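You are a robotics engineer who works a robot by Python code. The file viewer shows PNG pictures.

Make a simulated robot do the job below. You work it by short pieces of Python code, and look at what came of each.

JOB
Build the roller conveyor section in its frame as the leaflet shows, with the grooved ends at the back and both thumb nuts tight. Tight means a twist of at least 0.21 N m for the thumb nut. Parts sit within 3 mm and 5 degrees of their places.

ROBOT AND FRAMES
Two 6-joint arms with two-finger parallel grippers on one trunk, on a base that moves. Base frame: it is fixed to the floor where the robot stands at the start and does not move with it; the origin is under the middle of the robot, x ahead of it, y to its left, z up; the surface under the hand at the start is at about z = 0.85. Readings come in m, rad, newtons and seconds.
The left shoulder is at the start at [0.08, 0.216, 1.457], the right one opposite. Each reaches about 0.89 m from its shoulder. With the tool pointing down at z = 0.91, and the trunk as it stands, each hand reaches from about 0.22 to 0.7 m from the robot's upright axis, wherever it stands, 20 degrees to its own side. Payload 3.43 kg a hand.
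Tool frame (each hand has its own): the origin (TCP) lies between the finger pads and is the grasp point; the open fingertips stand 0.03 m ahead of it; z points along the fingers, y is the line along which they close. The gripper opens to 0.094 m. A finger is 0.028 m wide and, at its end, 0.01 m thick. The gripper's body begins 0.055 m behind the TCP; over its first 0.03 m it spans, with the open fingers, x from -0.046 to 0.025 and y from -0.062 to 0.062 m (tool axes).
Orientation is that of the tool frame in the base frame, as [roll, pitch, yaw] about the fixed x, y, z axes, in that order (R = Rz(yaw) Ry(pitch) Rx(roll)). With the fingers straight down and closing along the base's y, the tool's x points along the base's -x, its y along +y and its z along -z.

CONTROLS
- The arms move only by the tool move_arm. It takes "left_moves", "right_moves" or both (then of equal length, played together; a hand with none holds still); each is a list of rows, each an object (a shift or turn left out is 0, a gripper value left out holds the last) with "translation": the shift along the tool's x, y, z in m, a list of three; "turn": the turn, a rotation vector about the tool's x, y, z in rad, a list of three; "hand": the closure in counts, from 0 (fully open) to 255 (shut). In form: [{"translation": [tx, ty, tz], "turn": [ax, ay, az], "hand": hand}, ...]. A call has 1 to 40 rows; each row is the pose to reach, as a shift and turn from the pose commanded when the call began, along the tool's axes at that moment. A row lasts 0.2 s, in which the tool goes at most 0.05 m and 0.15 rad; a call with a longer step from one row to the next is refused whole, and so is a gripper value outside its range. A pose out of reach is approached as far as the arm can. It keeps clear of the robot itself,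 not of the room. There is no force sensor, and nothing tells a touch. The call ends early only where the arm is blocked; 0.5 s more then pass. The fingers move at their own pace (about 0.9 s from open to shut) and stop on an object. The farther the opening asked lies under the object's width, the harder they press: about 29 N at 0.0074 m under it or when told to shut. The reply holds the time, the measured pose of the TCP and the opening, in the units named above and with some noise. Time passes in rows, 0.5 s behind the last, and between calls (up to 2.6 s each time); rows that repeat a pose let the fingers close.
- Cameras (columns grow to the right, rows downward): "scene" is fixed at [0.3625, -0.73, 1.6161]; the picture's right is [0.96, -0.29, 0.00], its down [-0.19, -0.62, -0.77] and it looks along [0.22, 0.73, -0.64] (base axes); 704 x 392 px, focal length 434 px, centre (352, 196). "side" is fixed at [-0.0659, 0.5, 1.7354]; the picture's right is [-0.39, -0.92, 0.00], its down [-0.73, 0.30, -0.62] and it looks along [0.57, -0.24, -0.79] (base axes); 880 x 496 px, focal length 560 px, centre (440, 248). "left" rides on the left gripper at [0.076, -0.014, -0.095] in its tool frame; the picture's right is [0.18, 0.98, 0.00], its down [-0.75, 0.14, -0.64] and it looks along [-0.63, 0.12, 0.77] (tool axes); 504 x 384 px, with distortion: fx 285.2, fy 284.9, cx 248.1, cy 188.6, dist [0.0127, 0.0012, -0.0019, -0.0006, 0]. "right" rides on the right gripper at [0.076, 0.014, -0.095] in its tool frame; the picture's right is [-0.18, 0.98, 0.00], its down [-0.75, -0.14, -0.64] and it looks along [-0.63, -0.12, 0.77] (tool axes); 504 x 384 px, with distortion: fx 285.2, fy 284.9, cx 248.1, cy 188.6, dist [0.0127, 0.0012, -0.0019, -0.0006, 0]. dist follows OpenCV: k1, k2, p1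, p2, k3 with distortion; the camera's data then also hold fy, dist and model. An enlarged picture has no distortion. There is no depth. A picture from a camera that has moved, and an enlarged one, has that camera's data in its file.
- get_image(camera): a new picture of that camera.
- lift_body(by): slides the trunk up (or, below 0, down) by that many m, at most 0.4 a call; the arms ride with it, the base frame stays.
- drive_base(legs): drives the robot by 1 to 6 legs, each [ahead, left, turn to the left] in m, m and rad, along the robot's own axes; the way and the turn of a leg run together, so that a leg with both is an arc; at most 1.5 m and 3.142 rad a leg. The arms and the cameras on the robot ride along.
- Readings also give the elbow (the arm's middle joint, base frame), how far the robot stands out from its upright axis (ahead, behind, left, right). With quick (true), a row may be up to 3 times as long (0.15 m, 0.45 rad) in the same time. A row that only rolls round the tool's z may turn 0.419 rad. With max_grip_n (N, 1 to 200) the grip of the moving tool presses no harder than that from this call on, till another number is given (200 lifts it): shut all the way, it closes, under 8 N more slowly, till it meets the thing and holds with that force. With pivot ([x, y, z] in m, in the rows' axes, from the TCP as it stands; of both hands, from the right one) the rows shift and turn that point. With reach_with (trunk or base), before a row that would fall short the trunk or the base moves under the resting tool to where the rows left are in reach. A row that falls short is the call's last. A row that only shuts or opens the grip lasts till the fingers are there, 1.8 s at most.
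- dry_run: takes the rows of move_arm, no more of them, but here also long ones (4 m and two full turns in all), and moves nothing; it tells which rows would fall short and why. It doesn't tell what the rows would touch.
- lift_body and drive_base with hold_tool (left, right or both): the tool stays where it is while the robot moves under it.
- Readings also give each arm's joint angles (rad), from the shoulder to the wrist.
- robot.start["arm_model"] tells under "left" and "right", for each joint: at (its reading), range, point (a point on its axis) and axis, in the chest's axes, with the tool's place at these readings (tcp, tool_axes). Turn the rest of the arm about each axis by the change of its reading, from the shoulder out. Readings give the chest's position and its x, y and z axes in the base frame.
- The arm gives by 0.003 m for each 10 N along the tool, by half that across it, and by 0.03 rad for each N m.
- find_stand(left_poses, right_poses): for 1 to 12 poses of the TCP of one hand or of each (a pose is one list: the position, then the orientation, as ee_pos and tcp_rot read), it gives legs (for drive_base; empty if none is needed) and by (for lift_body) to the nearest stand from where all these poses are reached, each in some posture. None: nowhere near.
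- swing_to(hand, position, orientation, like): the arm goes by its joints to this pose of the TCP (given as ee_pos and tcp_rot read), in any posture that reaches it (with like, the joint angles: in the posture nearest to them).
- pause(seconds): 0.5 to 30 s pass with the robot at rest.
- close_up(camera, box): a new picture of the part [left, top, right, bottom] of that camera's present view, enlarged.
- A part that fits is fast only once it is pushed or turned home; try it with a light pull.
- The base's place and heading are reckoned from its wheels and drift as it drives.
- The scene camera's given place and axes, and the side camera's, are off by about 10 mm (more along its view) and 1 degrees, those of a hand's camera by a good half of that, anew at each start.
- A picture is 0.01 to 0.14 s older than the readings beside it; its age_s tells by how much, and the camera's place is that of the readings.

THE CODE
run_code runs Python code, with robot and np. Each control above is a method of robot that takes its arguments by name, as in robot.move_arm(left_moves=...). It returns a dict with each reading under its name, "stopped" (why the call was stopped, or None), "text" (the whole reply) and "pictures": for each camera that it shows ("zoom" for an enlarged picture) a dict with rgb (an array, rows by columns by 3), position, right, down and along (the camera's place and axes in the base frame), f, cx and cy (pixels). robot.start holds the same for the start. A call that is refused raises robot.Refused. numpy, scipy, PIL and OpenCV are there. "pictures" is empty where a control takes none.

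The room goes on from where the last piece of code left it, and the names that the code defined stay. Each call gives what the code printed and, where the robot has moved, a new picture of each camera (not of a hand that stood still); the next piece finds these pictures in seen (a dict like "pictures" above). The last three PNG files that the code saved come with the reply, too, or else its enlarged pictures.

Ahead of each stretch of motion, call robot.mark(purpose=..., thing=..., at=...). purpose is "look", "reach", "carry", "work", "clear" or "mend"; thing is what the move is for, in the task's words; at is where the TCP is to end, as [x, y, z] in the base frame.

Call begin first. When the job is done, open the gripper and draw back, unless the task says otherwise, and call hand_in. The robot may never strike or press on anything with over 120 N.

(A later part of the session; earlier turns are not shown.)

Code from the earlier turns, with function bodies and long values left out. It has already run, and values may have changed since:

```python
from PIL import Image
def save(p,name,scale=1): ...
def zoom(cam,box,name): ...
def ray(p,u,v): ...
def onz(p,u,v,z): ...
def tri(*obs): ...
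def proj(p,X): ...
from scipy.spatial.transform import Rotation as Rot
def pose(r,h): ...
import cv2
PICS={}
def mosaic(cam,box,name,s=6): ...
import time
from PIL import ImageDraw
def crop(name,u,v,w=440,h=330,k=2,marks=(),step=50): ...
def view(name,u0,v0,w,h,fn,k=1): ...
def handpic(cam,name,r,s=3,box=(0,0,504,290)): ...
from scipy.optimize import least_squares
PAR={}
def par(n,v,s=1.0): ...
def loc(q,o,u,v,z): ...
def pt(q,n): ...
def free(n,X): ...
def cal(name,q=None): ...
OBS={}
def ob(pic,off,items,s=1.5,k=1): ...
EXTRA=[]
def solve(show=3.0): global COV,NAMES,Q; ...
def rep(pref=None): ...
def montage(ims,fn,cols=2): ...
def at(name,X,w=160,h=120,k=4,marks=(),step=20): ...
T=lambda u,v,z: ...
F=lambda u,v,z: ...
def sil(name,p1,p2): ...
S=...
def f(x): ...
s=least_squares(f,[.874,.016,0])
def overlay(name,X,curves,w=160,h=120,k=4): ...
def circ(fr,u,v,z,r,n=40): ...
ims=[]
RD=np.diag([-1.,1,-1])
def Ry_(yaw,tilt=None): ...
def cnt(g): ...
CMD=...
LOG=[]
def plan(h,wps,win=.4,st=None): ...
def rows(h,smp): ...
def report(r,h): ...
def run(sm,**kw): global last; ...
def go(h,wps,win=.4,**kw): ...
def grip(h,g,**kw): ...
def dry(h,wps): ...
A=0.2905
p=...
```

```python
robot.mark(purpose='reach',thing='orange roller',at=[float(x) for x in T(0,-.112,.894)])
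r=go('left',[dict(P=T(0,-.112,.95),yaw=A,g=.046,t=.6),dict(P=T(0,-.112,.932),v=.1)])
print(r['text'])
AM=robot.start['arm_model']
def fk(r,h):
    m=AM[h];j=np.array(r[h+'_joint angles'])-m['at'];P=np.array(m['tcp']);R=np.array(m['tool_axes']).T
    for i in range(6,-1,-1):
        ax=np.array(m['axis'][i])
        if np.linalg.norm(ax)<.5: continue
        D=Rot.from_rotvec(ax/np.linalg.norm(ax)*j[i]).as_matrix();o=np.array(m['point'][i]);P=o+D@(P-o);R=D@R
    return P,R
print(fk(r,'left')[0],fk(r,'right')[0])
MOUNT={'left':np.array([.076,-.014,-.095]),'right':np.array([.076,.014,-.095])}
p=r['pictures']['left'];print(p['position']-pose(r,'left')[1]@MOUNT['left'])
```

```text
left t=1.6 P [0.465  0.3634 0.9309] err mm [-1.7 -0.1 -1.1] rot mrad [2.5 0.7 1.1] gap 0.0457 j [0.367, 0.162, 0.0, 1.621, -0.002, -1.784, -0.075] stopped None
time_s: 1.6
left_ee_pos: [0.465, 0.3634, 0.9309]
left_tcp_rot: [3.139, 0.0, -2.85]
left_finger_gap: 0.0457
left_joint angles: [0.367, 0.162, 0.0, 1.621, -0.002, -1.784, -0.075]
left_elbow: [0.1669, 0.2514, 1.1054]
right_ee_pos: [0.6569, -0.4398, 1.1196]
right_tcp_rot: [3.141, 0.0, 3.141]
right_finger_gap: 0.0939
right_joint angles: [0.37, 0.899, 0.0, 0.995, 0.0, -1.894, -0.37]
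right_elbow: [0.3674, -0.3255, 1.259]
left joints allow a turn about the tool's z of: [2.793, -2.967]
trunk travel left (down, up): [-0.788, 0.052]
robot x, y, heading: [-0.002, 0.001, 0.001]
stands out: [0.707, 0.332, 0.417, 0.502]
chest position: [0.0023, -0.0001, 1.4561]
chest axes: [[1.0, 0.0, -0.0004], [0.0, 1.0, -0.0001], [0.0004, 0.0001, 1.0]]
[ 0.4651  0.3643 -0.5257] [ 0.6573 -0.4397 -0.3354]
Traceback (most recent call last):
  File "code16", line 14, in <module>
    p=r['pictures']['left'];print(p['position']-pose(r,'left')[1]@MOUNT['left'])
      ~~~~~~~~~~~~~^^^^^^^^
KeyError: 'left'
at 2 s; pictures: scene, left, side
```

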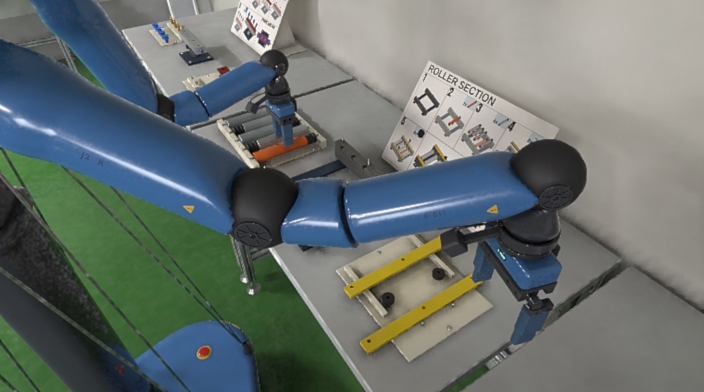

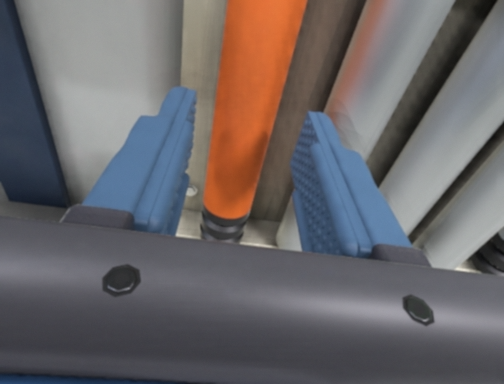

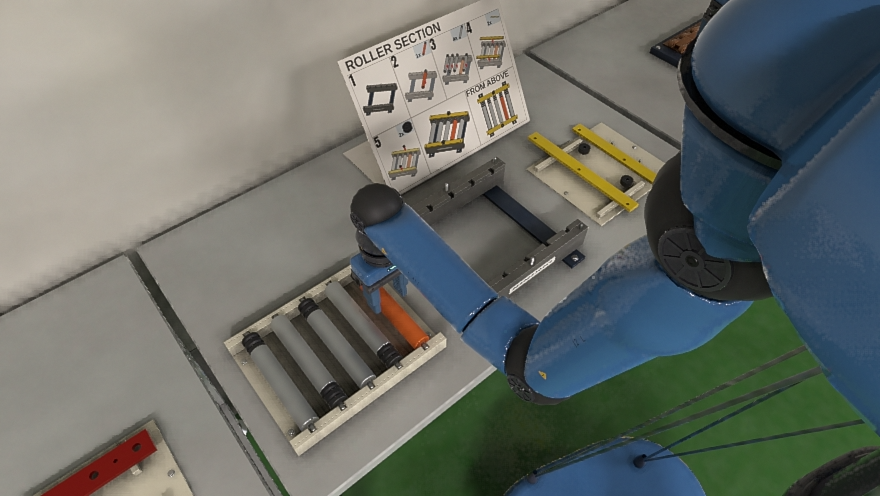

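```python
MOUNT={'left':np.array([.076,-.014,-.095]),'right':np.array([.076,.014,-.095])}
r=robot.get_image(camera='left');print(r['text']);print({k:v for k,v in r['pictures']['left'].items() if k!='rgb'})
def mount_axes(h):
    p=robot.start['pictures'][h];return RD.T@np.array([p['right'],p['down'],p['along']]).T
def campose(p,h):
    Aa=np.array([p['right'],p['down'],p['along']]).T;R=Rot.from_matrix(Aa@mount_axes(h).T).as_matrix();return p['position']-R@MOUNT[h],R
for p in (seen['left'],r['pictures']['left']):
    P,R=campose(p,'left');print(P,P-CMD['left']['P'],Rot.from_matrix(R@Ry_(A).T).as_rotvec())
print(mount_axes('left'),mount_axes('right'))
q=handpic('left','L1',last)
mosaic('side',[335,240,481,322],'S1');mosaic('scene',[230,95,347,160],'C1')
def Gm(P,R,g): return [P+R@np.array([sx*Q['gx'],sy*(g/2+Q['gy']),Q['gz']]) for sx in(1,-1) for sy in (1,-1)]
P,R=campose(q,'left')
view('L1',0,0,1512,870,'a.png')
montage([at('S1',P+[0,0,-.02],240,200,3,Gm(P,R,.0457)),at('C1',P+[0,0,-.02],180,150,4,Gm(P,R,.0457))],'b.png')
print([proj(cal('L1'),m) for m in Gm(P,R,.0457)])
```

```text
taken
{'position': array([0.3981, 0.3285, 1.0252]), 'right': array([-0.4604,  0.8877,  0.003 ]), 'down': array([0.6819, 0.3515, 0.6414]), 'along': array([ 0.5682,  0.2973, -0.7672]), 'f': 285.2, 'cx': 248.1, 'cy': 188.6, 'fy': 284.9, 'dist': array([ 0.0127,  0.0012, -0.0019, -0.0006,  0.    ]), 'model': 'radial', 'age_s': 0.052}
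[0.4666 0.3641 0.9301] [-0.0001  0.0006 -0.0019] [0.0019 0.0021 0.0029]
[0.4666 0.3641 0.9301] [-0.0001  0.0006 -0.0019] [0.0019 0.0021 0.0029]
[[ 0.184  -0.7536 -0.6311]
 [ 0.9829  0.1408  0.1184]
 [-0.0003 -0.6421  0.7666]] [[-0.1855 -0.7546 -0.6294]
 [ 0.9826 -0.1421 -0.1192]
 [ 0.0006 -0.6407  0.7678]]
[array([929.6584, 335.5928]), array([599.1895, 274.3562]), array([875.6741, 488.5885]), array([584.6209, 441.9165])]
at 2 s; pictures: a.png, b.png
```

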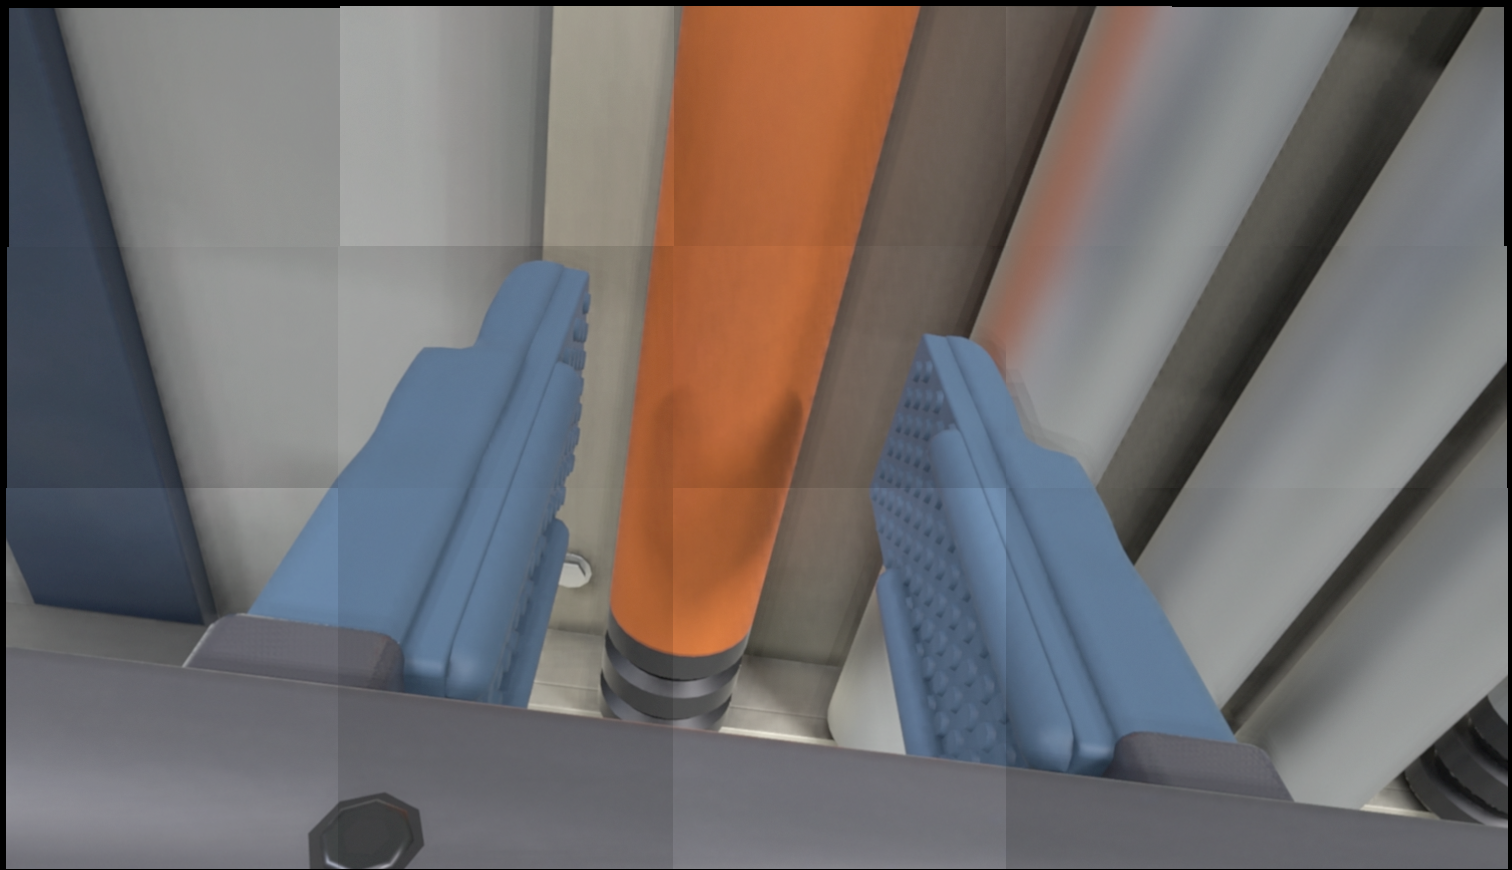

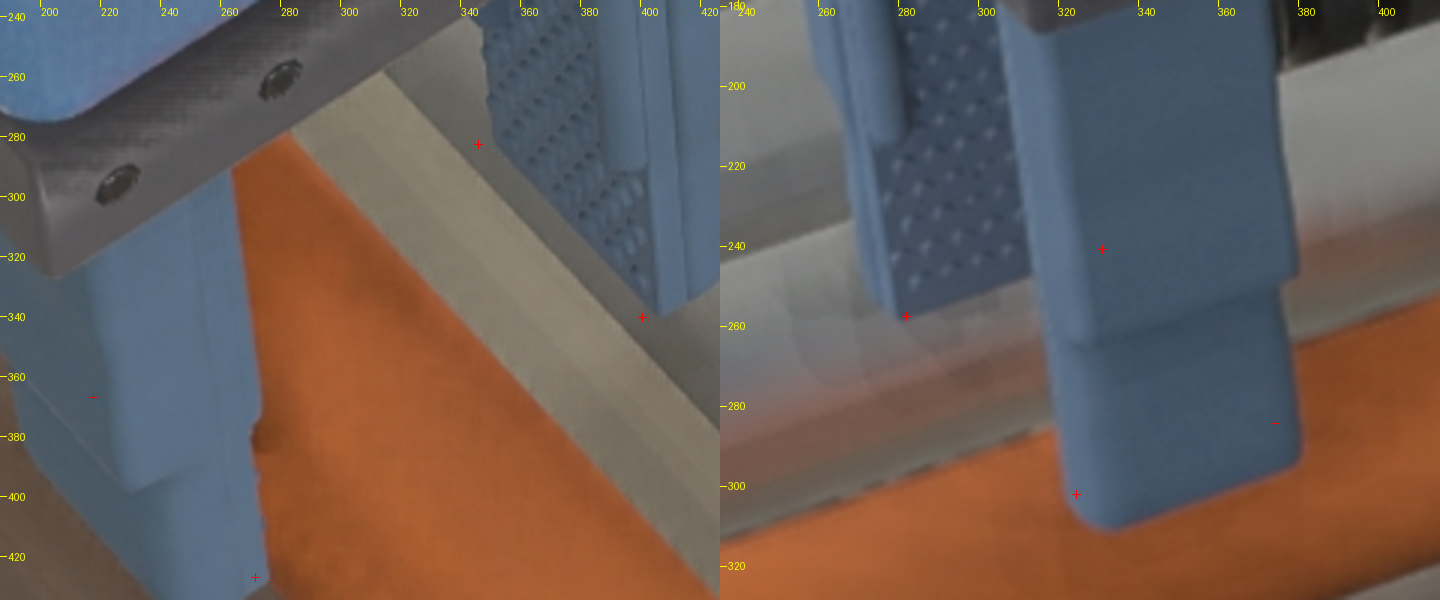

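```python
MA={h:mount_axes(h) for h in ('left','right')}
for h in MA: MA[h]=Rot.from_matrix(MA[h]).as_matrix()
KEYS={}
for h in ('left','right'):
    for a in 'xyz': par(h+'_rb'+a,0,.001)
for a in 'xyz': par('rb'+a,0,.001)   # right command bias
def addkey(key,h,cmd,reads,g,sp=.0005,sr=.003):
    KEYS[key]=dict(h=h,P=np.array(cmd['P']),R=Ry_(cmd['yaw']),reads=reads,g=g)
    for a in 'xyz': par(key+'_e'+a,0,sp);par(key+'_er'+a,0,sr)
def kpose(q,key):
    k=KEYS[key];P=k['P']+[q[key+'_e'+a] for a in 'xyz']
    if k['h']=='right': P=P+[q['rb'+a] for a in 'xyz']
    return P,rv([q[key+'_er'+a] for a in 'xyz'])@k['R']
def rv(v): return cv2.Rodrigues(np.array(v,float))[0]
def readres(q):
    o=[]
    for key,k in KEYS.items():
        P,R=kpose(q,key);b=np.array([q[k['h']+'_rb'+a] for a in 'xyz'])
        for Pr,Rr in k['reads']:
            D=Rr@R.T
            o+=[(Pr-P-b)/.0007,np.array([D[2,1]-D[1,2],D[0,2]-D[2,0],D[1,0]-D[0,1]])/2/.0012]
    return np.concatenate(o)
EXTRA[:]=[readres]
def cal(name,q=None):
    q=q or Q; p=PICS[name] if isinstance(name,str) else name; c=p['cam']
    if 'key' in p:
        P,R=kpose(q,p['key']);Aa=R@MA[c];pos=P+R@MOUNT[c]
    else: Aa=np.array([p['right'],p['down'],p['along']]).T;pos=p['position']
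    pos=pos+Aa@[q[c+'_t'+a] for a in 'xyz'];Aa=Aa@rv([q[c+'_r'+a] for a in 'xyz'])
    o=dict(p);o.update(position=pos,right=Aa[:,0],down=Aa[:,1],along=Aa[:,2]);return o
_pt0=pt
def pt(q,n):
    if n[0]=='G':
        P,R=kpose(q,n[1]);return P+R@np.array([n[2]*q['gx'],n[3]*(KEYS[n[1]]['g']/2+q['gy']),q['gz']])
    return _pt0(q,n)
addkey('l0','left',dict(P=[.4698,.416,.9993],yaw=0),[pose(robot.start,'left'),campose(PICS['L0'],'left')],.094);PICS['L0']['key']='l0'
addkey('r0','right',CMD['right'],[pose(robot.start,'right'),campose(PICS['R0'],'right'),pose(last,'right')],.094);PICS['R0']['key']='r0'
addkey('l1','left',CMD['left'],[pose(last,'left'),campose(PICS['L1'],'left')],.0457);PICS['L1']['key']='l1'
# roller silhouettes as line observations: (pic, pixel, object, slot)
SIL=[]
par('Rr',.015,.0003);par('Rdz',-.002,.001)
def silres(q):
    o=[];C={}
    for nm,uv,ob_,k in SIL:
        c=C.get(nm) or C.setdefault(nm,cal(nm,q));oo,d=ray(c,*uv)
        X=loc(q,ob_,0,k*q[ob_+'p'],q[ob_+'z']+(q['Rdz'] if ob_=='T' else -.006));ax=np.array([np.cos(q[ob_+'a']),np.sin(q[ob_+'a']),0]);n=np.cross(d,ax);n/=np.linalg.norm(n)
        o.append((abs(n@(X-oo))-q['Rr'])/.0004)
    return np.array(o)
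for nm,a,b,k in S: SIL+= [(nm,a,'T',k),(nm,b,'T',k)]
SIL+=[('L1',(682,15),'T',-2),('L1',(611,605),'T',-2),('L1',(918,15),'T',-2),('L1',(750,628),'T',-2),('L1',(1091,15),'T',-1),('L1',(1354,15),'T',-1),('L1',(1105,467),'T',-1)]
EXTRA.append(silres)
ob('L1',(0,0),{('G','l1',1,-1):(589,271),('G','l1',1,1):(926,334),('G','l1',-1,1):(871,495)})
ob('S1',(0,0),{('G','l1',1,-1):(407.5,339.7),('G','l1',-1,-1):(351.5,281.5),('G','l1',1,1):(276,428)})
ob('C1',(0,0),{('G','l1',1,1):(279.5,258.5)})
for a in 'xyz': PAR.pop('tb'+a)
EXTRA.append(lambda q:[(q['Ta']-q['Fa'])/.0005,(q['Pa']-q['Fa'])/.0005,(q['Tp']-.056)/.0001,(q['Fp']-.056)/.0001])
t0=time.time();solve();rep(('T','F','left','right','l0_e','l1_e','g','R'));print(time.time()-t0);print(silres(Q)*.4)
```

```text
res ('L0', ('T', 'Hi', 1, -1)) [-1.8  3.3]
  res ('S0', ('T', 'Hs', -1, -1)) [ 3.3 -1. ]
  res ('L1', ('G', 'l1', -1, 1)) [ 0.  -5.9]
rms 0.6102657822857734
left_tx -0.0006(0.4); left_rx 0.0042(3.1); left_ty 0.0057(0.6); left_ry 0.0044(2.6); left_tz 0.0180(0.7); left_rz -0.0022(1.7); right_tx -0.0040(0.4); right_rx 0.0044(3.0); right_ty -0.0035(0.6); right_ry 0.0029(2.7); right_tz 0.0045(0.8); right_rz 0.0090(2.1); Tx 0.4353(0.6); Ty 0.4708(0.4); Ta 0.2912(1.4); Tz 0.8784(1.0); THo 0.1188(0.3); THs 0.1128(0.3); THi 0.1023(0.3); TW 0.1498(0.3); Tp 0.0561(0.1); Tm 0.0060(0.1); Fx 0.5470(0.6); Fy 0.1294(0.5); Fa 0.2911(1.5); Fz 0.9105(1.0); FHo 0.1294(0.4); FHs 0.1118(0.3); FHi 0.1023(0.4); FW 0.1491(0.4); Fp 0.0560(0.1); Fm 0.0054(0.2); FHp 0.1214(0.3); FWp 0.1349(0.3); Fstud 0.0179(0.5); Fpin 0.0108(0.5); gx 0.0136(0.1); gy 0.0009(0.2); gz 0.0299(0.7); left_rbx -0.0003(0.5); left_rby 0.0002(0.5); left_rbz -0.0006(0.5); right_rbx -0.0002(0.7); right_rby -0.0001(0.7); right_rbz 0.0000(0.7); l0_ex 0.0003(0.4); l0_erx 0.0005(0.8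); l0_ey 0.0000(0.4); l0_ery 0.0001(0.8); l0_ez 0.0004(0.4); l0_erz 0.0000(0.8); l1_ex -0.0005(0.4); l1_erx 0.0020(0.8); l1_ey -0.0001(0.4); l1_ery 0.0013(0.9); l1_ez -0.0006(0.5); l1_erz 0.0018(0.9); Rr 0.0154(0.1); Rdz -0.0011(0.4)
9.927818536758423
[-0.5197  0.3556 -0.2825 -0.5901  0.4016  0.0021 -0.1409  0.4033 -1.9666 -0.0068  0.3499  0.9143 -0.7394 -0.6858  0.2009 -1.9482  0.2751  0.1153
  0.6648  0.1925  0.0859 -0.036   0.416   0.5658  0.4013]
at 2 s; pictures: none, as the robot has not moved
```

```python
A=0.2911
ZG=.8945
PG=T(0,-.112,ZG)
go('left',[dict(P=PG,yaw=A,v=.1)])
grip('left',.02)
rg=last
mosaic('side',[335,270,481,352],'S2');mosaic('scene',[230,110,347,175],'C2');handpic('left','L2',last)
robot.mark(purpose='carry',thing='orange roller',at=[float(x) for x in F(0,-.056,.922)])
go('left',[dict(P=T(0,-.112,.92),v=.1),dict(P=T(0,-.115,.985)),dict(P=T(0,-.17,1.005)),dict(P=F(0,-.056,1.005))])
handpic('left','L3',last);mosaic('side',[400,140,600,310],'S3');mosaic('scene',[290,110,440,250],'C3')
view('L3',0,0,1512,870,'a.png');view('S3',0,0,1200,1020,'b.png');view('C3',0,0,900,840,'c.png')
```

```text
left t=2.8 P [0.4681 0.3638 0.8945] err mm [ 0.7  0.3 -0. ] rot mrad [1.9 2.7 0.5] gap 0.0457 j [0.365, 0.162, 0.0, 1.508, -0.002, -1.67, -0.073] stopped None
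left t=3.5 P [0.4676 0.3644 0.8938] err mm [ 0.2  0.9 -0.7] rot mrad [1.9 2.7 0.5] gap 0.0315 j [0.365, 0.162, 0.0, 1.51, -0.002, -1.672, -0.073] stopped None
left t=6.4 P [0.5637 0.0788 1.005 ] err mm [0.7 3.  0. ] rot mrad [1.9 2.7 0.5] gap 0.0313 j [-0.279, 0.449, 0.0, 1.443, -0.002, -1.894, 0.571] stopped None
at 6 s; pictures: scene, left, side, a.png, b.png, c.png
```

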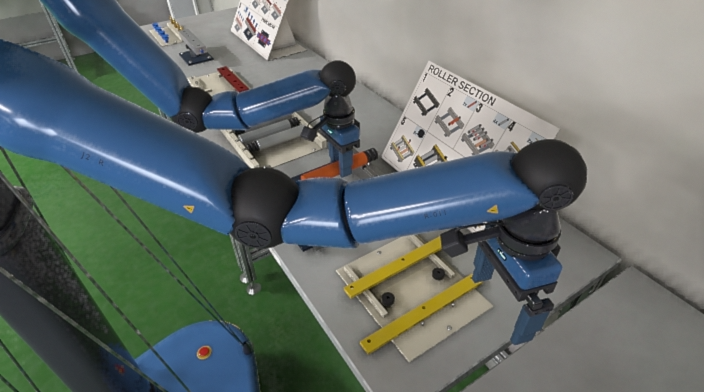

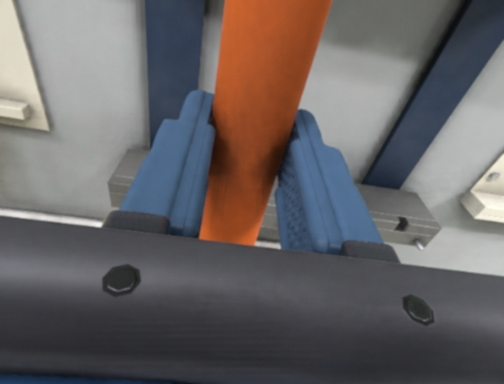

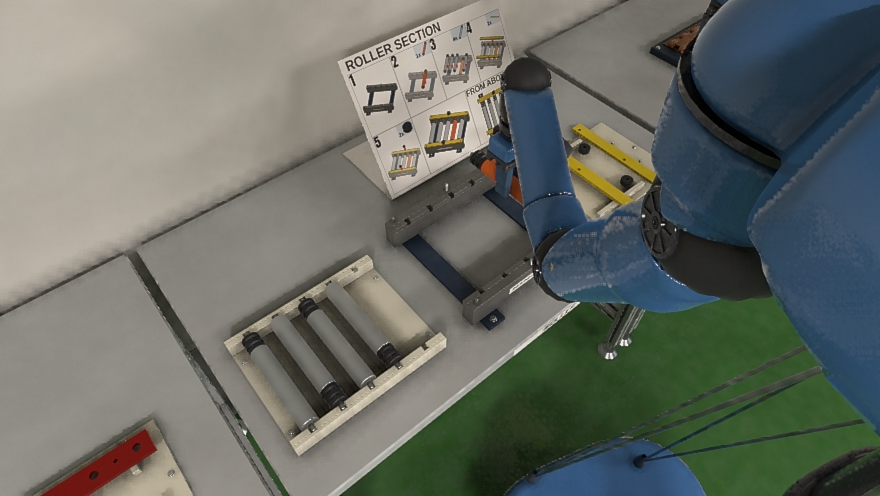

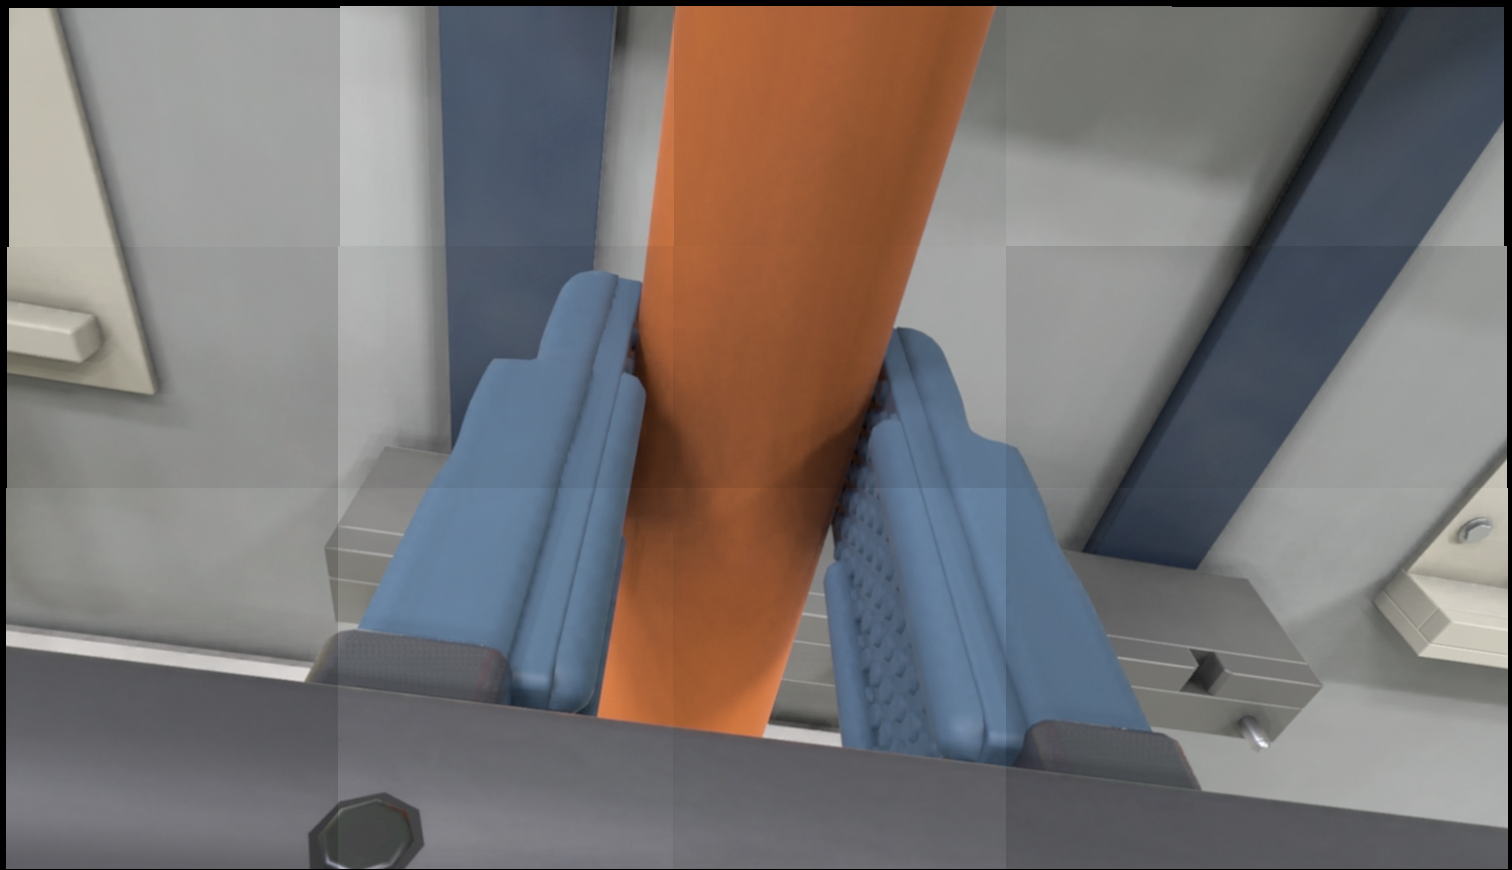

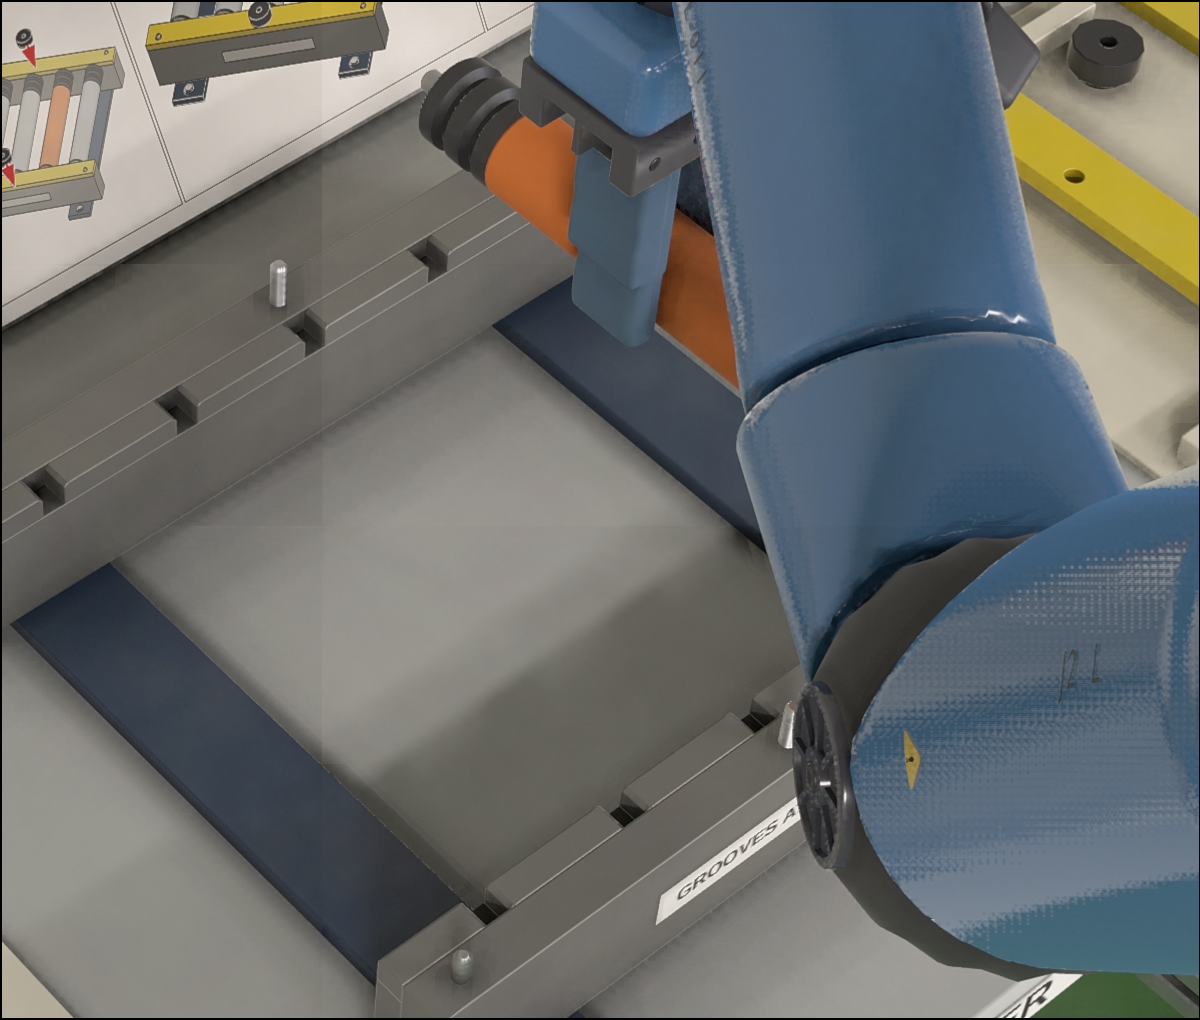

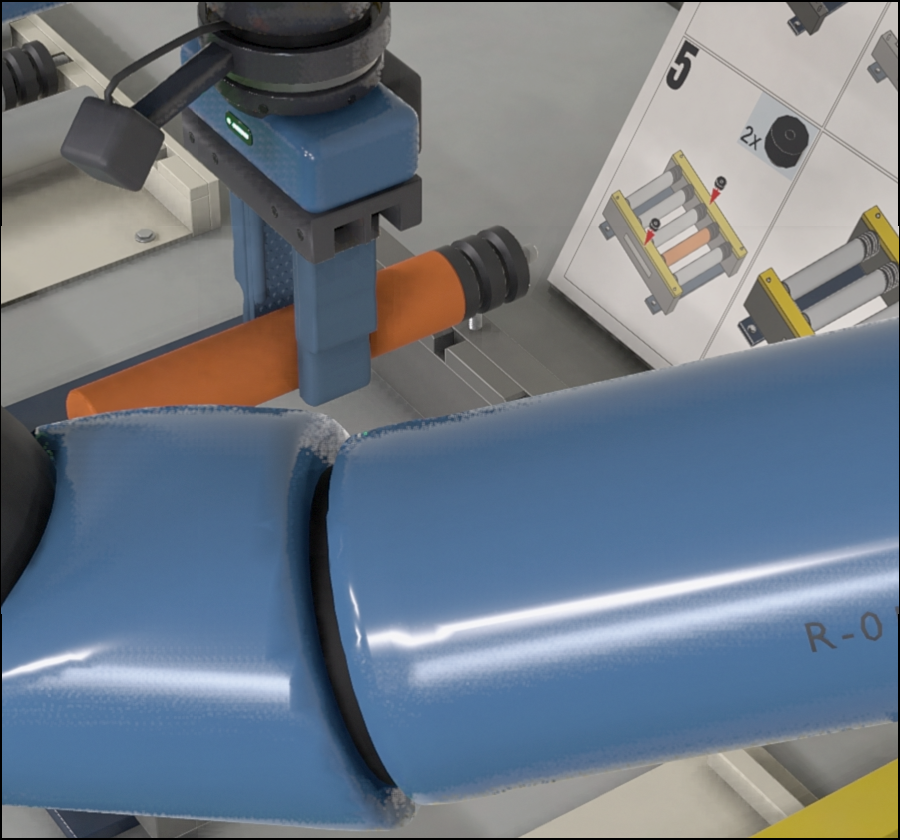

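```python
print(campose(PICS['L3'],'left')[0]-CMD['left']['P'],campose(PICS['L2'],'left')[0]-PG, last['left_elbow'],last['chest position'])
print(fk(last,'left')[0]+[0,0,1.456]-CMD['left']['P'], fk(rg,'left')[0]+[0,0,1.456]-PG)
addkey('l3','left',CMD['left'],[campose(PICS['L3'],'left')],.0313,sp=.002);PICS['L3']['key']='l3'
addkey('l2','left',dict(P=PG,yaw=A),[pose(rg,'left'),campose(PICS['L2'],'left')],.0315);PICS['L2']['key']='l2'
PAR['Rr'][:]=[.016,.016,.0003]
free('tb',[.56,.37,.855])
ob('L3',(0,0),{('F','Hi',1,-1):(325,548),('F','Hs',1,-1):(328,577),('F','Ho',1,-1):(337,622),('F','Hi',1,1):(1323,686),('F','Hs',1,1):(1304,707),('F','slot',1,2,-1):(1179,691),('F','slot',1,2,1):(1211,696),('F','pin',1,1,0):(1248,724),('P',1,1):(156,393),('X','tb'):(1478,531),('T','Hi',1,-1):(1420,656),('G','l3',1,-1):(642,282)})
ob('C3',(0,0),{('X','tb'):(146,234)});ob('C0',(0,0),{('X','tb'):(655,384)})
ob('S3',(0,0),{('F','slot',1,2,1):(22,483),('F','slot',1,2,-1):(47,467),('F','pin',-1,1,0):(461,974),('F','pin',-1,1,1):(463,955),('F','Hi',-1,1):(378,964),('F','Hs',-1,1):(400,989)})
solve();rep(('T','F','left','l3_e','l2_e','g','R'))
P3,R3=kpose(Q,'l3');P2,R2=kpose(Q,'l2')
def held(P,R,P0,R0,k,sgn=1):
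    return lambda u,v,z:P+R@R0.T@(T(sgn*u,k*.056+sgn*v,Q['Tz']+Q['Rdz']+z)-P0)
H=held(P3,R3,P2,R2,-2)
cv=[circ(H,.099,0,0,.016),circ(H,.111,0,0,.004,16),circ(H,-.099,0,0,.016),circ(H,.071,0,0,.016)]
montage([overlay('S3',H(.1,0,0),cv,160,140,4),overlay('C3',H(.1,0,0),cv,160,140,4),overlay('C3',H(-.1,0,0),cv,160,140,4),at('C3',P3+[0,0,-.02],160,140,4,Gm(P3,R3,.0313))],'a.png')
```

```text
[0.0024 0.0016 0.001 ] [-0.0012  0.001   0.0007] [0.2656, 0.1618, 1.1444] [0.0026, -0.0, 1.4561]
[0.0006 0.0017 0.0011] [-0.0005  0.0006  0.0004]
  res ('L0', ('T', 'Hi', 1, -1)) [-1.3  4.8]
  res ('C0', ('T', 'Ho', 1, -1)) [3.3 2.2]
  res ('C0', ('T', 'Hi', 1, -1)) [2.7 3.2]
  res ('L1', ('G', 'l1', -1, 1)) [-0.1 -5.7]
  res ('L3', ('T', 'Hi', 1, -1)) [ 20.6 -31. ]
  res ('S3', ('F', 'pin', -1, 1, 0)) [-0.1  4.1]
  res ('S3', ('F', 'Hs', -1, 1)) [ 1.4 -4.4]
rms 1.6146843930963117
left_tx -0.0007(0.3); left_rx 0.0049(2.8); left_ty 0.0058(0.6); left_ry 0.0058(2.1); left_tz 0.0178(0.7); left_rz -0.0035(1.3); Tx 0.4355(0.5); Ty 0.4709(0.4); Ta 0.2928(1.4); Tz 0.8777(1.0); THo 0.1190(0.3); THs 0.1129(0.3); THi 0.1029(0.4); TW 0.1502(0.3); Tp 0.0562(0.1); Tm 0.0060(0.1); Fx 0.5471(0.5); Fy 0.1294(0.4); Fa 0.2927(1.4); Fz 0.9101(0.9); FHo 0.1296(0.4); FHs 0.1119(0.2); FHi 0.1021(0.3); FW 0.1498(0.3); Fp 0.0560(0.1); Fm 0.0054(0.2); FHp 0.1213(0.2); FWp 0.1350(0.2); Fstud 0.0183(0.5); Fpin 0.0113(0.5); gx 0.0136(0.1); gy 0.0010(0.1); gz 0.0299(0.7); left_rbx -0.0001(0.4); left_rby 0.0004(0.4); left_rbz -0.0004(0.4); Rr 0.0155(0.1); Rdz -0.0006(0.5); l3_ex 0.0001(0.6); l3_erx 0.0007(1.0); l3_ey 0.0011(0.5); l3_ery 0.0027(1.1); l3_ez 0.0012(0.6); l3_erz 0.0007(1.0); l2_ex -0.0002(0.4); l2_erx 0.0018(0.8); l2_ey 0.0003(0.4); l2_ery 0.0015(0.9); l2_ez 0.0002(0.4); l2_erz 0.0005(0.8)
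at 6 s; pictures: a.png
```

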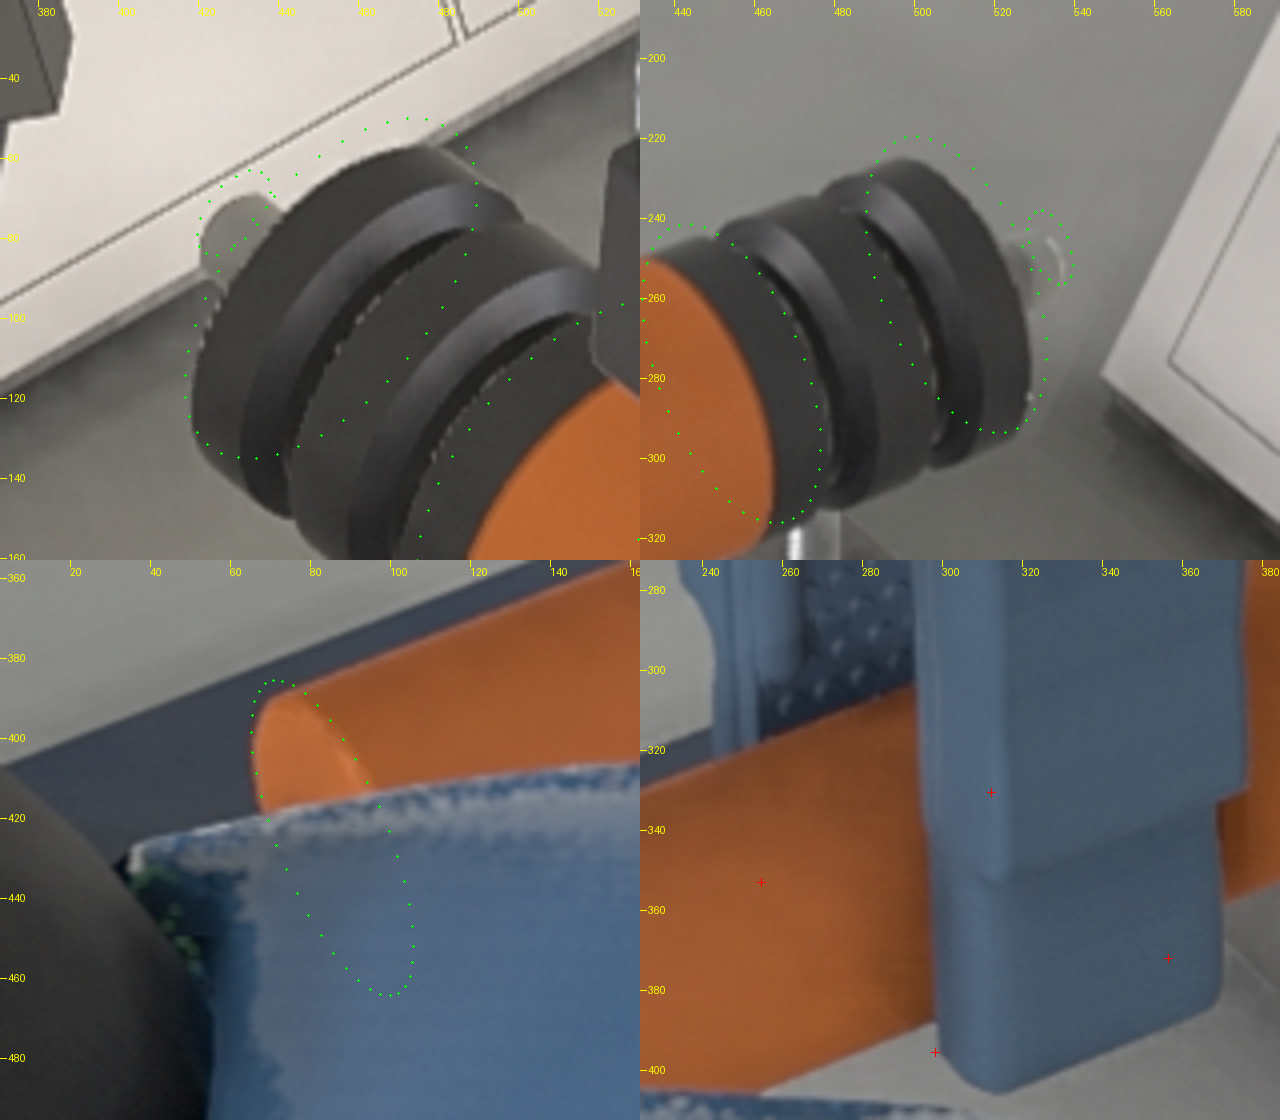

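```python
OBS.pop(('L1',('G','l1',-1,1)));OBS.pop(('L0',('T','Hi',1,-1)))
ob('L3',(0,0),{('T','Hi',1,-1):(1448,623),('T','Ho',1,-1):(1420,656)},2)
SIL[:]=[s for i,s in enumerate(SIL) if i not in (8,15)]
PAR['Rr'][:]=[.0155,.0155,.0005];PAR['Rdz'][:]=[-.002,-.002,.0003]
solve();rep(('T','F','l3_e','l2_e','R'))
P2,R2=kpose(Q,'l2');off=T(0,-.112,Q['Tz']-.002)-P2;print('roller centre from TCP',off)
ZP=Q['Fz']-.006-off[2]
PP=F(0,-.056,ZP)-[off[0],off[1],0];print(PP)
go('left',[dict(P=PP+[0,0,.03],v=.15),dict(P=PP+[0,0,.0135],v=.06)])
handpic('left','L4',last);mosaic('side',[400,140,600,310],'S4');mosaic('scene',[290,110,440,250],'C4')
print(campose(PICS['L4'],'left')[0]-CMD['left']['P'],fk(last,'left')[0]+[0,0,1.456]-CMD['left']['P'])
P4=CMD['left']['P'];H=lambda u,v,z:F(u,v-.056,Q['Fz']+.0075+z)
cv=[circ(H,.099,0,0,.0155),circ(H,.111,0,0,.004,16),circ(H,-.099,0,0,.0155),circ(H,-.111,0,0,.004,16)]
montage([overlay('S4',H(.1,0,0),cv,160,140,4),overlay('C4',H(.1,0,0),cv,160,140,4),overlay('C4',H(-.1,0,0),cv,160,140,4),overlay('S4',H(-.1,0,0),cv,160,140,4)],'a.png')
view('L4',0,0,1512,870,'b.png')
```

```text
res ('S0', ('T', 'Hs', -1, -1)) [ 3.2 -1.2]
  res ('L3', ('F', 'pin', 1, 1, 0)) [-1.6 -3. ]
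  res ('S3', ('F', 'pin', -1, 1, 0)) [-0.1  3.6]
  res ('S3', ('F', 'Hs', -1, 1)) [ 1.4 -5. ]
rms 0.6046770894207734
Tx 0.4351(0.5); Ty 0.4707(0.4); Ta 0.2913(1.3); Tz 0.8787(0.9); THo 0.1186(0.3); THs 0.1126(0.3); THi 0.1024(0.3); TW 0.1497(0.2); Tp 0.0561(0.1); Tm 0.0060(0.1); Fx 0.5475(0.5); Fy 0.1294(0.4); Fa 0.2911(1.3); Fz 0.9096(0.9); FHo 0.1296(0.4); FHs 0.1119(0.2); FHi 0.1021(0.3); FW 0.1497(0.3); Fp 0.0560(0.1); Fm 0.0054(0.2); FHp 0.1212(0.2); FWp 0.1349(0.2); Fstud 0.0182(0.5); Fpin 0.0112(0.5); Rr 0.0156(0.1); Rdz -0.0016(0.3); l3_ex 0.0005(0.6); l3_erx 0.0005(1.1); l3_ey 0.0012(0.5); l3_ery 0.0026(1.1); l3_ez 0.0007(0.6); l3_erz 0.0001(1.0); l2_ex -0.0002(0.4); l2_erx 0.0018(0.8); l2_ey 0.0003(0.4); l2_ery 0.0015(0.9); l2_ez 0.0002(0.4); l2_erz 0.0005(0.8)
roller centre from TCP [ 0.0001 -0.0003 -0.0179]
[0.5635 0.076  0.9215]
left t=8.3 P [0.5635 0.0785 0.9357] err mm [-0.   2.5  0.7] rot mrad [1.9 2.7 0.5] gap 0.0313 j [-0.279, 0.426, 0.0, 1.257, -0.002, -1.684, 0.569] stopped None
[-0.0001  0.0016 -0.0001] [-0.0001  0.0016  0.0004]
at 8 s; pictures: scene, left, side, a.png, b.png
```

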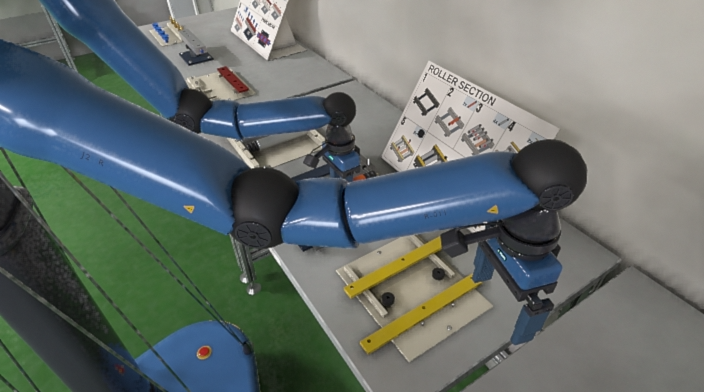

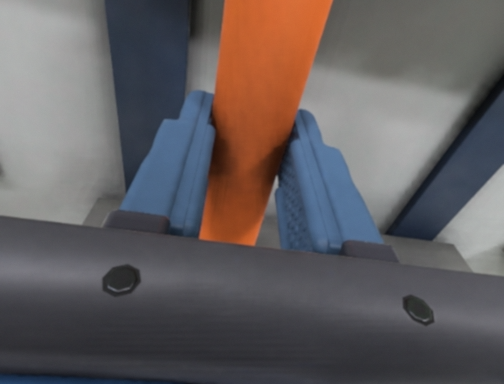

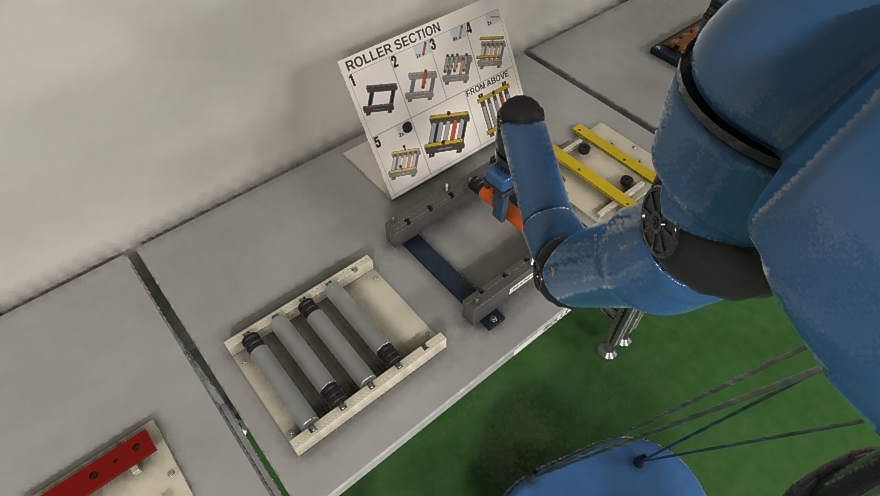

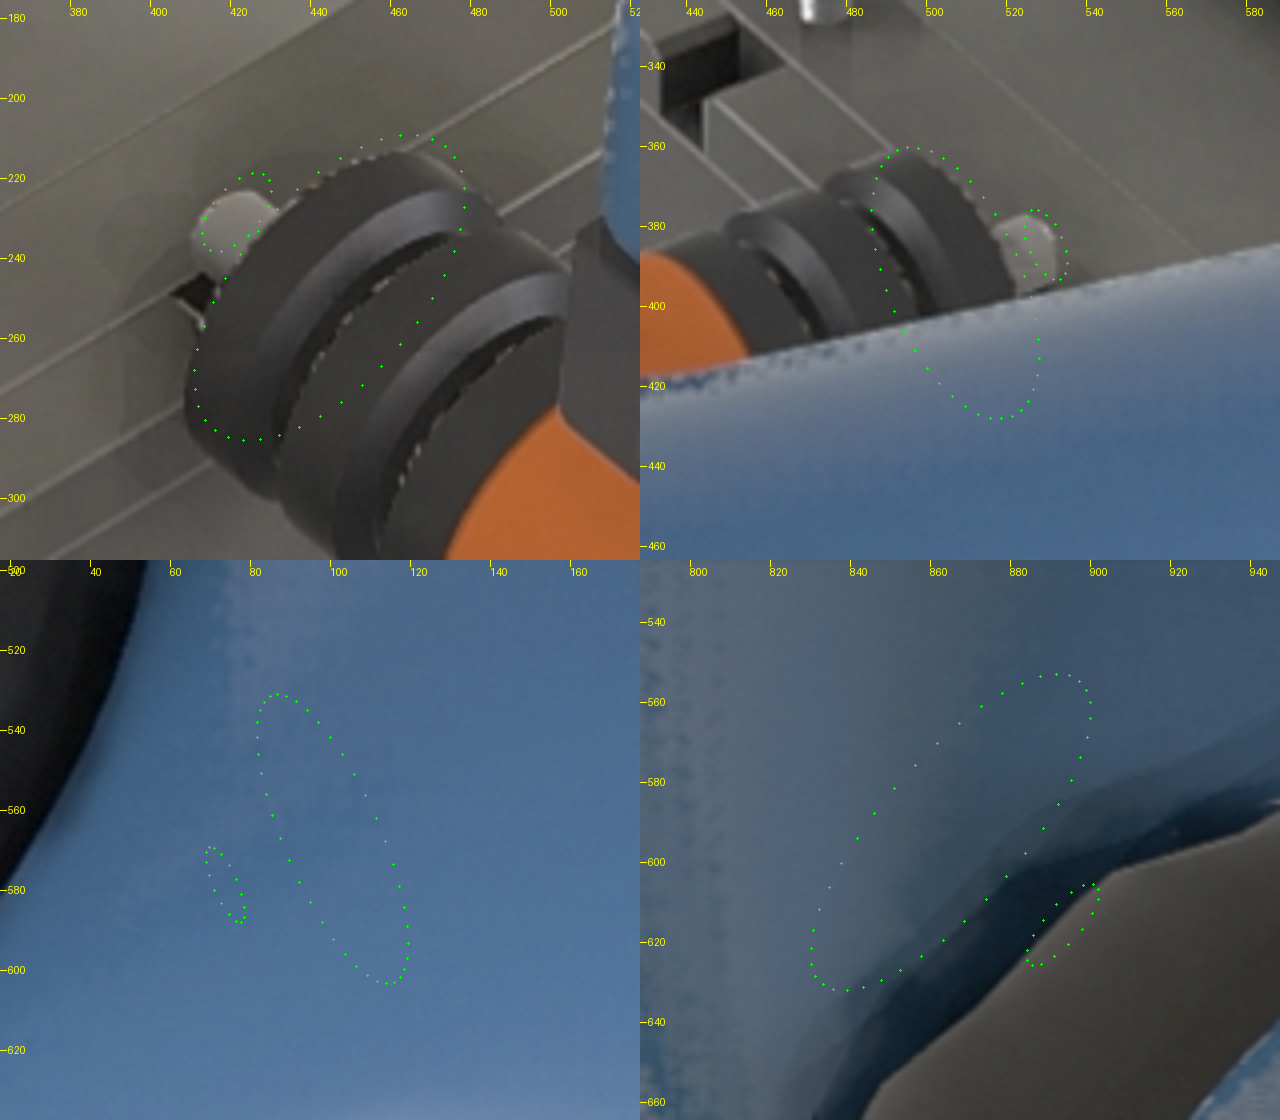

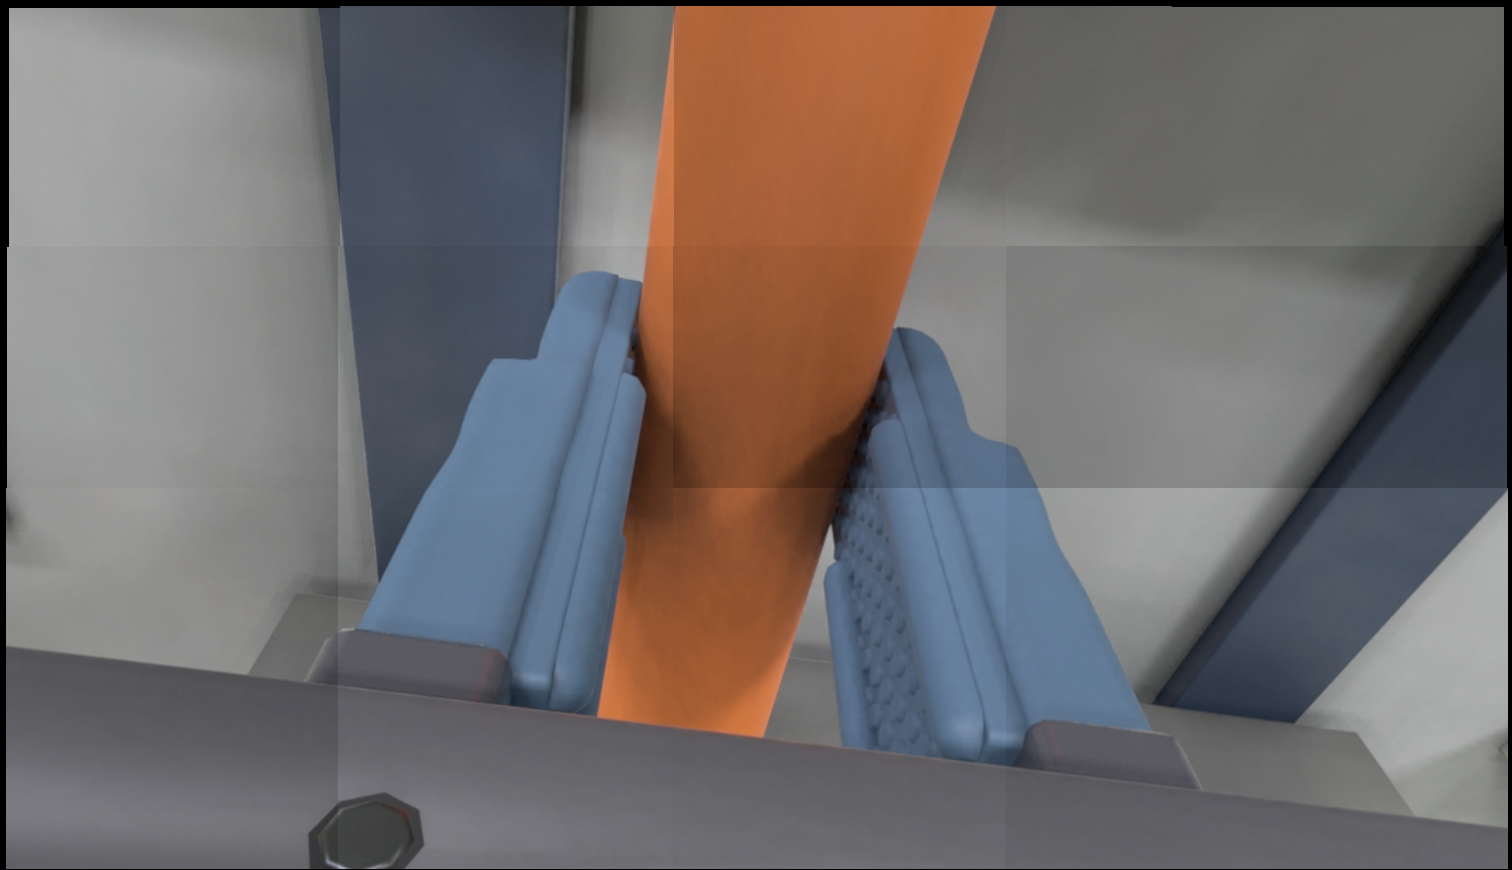

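```python
U=np.array([np.cos(A),np.sin(A),0]);V=np.array([-np.sin(A),np.cos(A),0]);UP=np.array([0,0,1.])
PP2=PP-.0012*V
go('left',[dict(P=PP2+.010*UP,v=.03),dict(P=PP2,v=.03)])
def rollcheck(k,tag,fn='a.png'):
    cs=proj(cal(dict(robot.start['pictures']['side'],cam='side')),F(.1,k*.056,.905));cc=proj(cal(dict(robot.start['pictures']['scene'],cam='scene')),F(.1,k*.056,.905))
    ns=proj(cal(dict(robot.start['pictures']['side'],cam='side')),F(-.1,k*.056,.905));nc=proj(cal(dict(robot.start['pictures']['scene'],cam='scene')),F(-.1,k*.056,.905))
    H=lambda u,v,z:F(u,v+k*.056,Q['Fz']-.006+z)
    cv=[circ(H,.099,0,0,.0155),circ(H,.111,0,0,.004,16),circ(H,-.099,0,0,.0155),circ(H,-.111,0,0,.004,16)]
    ims=[]
    for cam,c,s in (('side',cs,1),('scene',cc,1),('side',ns,-1),('scene',nc,-1)):
        mosaic(cam,[int(c[0])-30,int(c[1])-25,int(c[0])+30,int(c[1])+25],'tmp');ims.append(overlay('tmp',H(s*.1,0,0),cv,160,120,4))
    montage(ims,fn)
rollcheck(-1,'')
```

```text
left t=9.6 P [0.5627 0.0765 0.9231] err mm [-1.2  1.6  1.6] rot mrad [ 1.9  2.7 -1.5] gap 0.0313 j [-0.283, 0.426, 0.0, 1.22, 0.0, -1.648, 0.572] stopped None
at 10 s; pictures: scene, left, side, a.png
```

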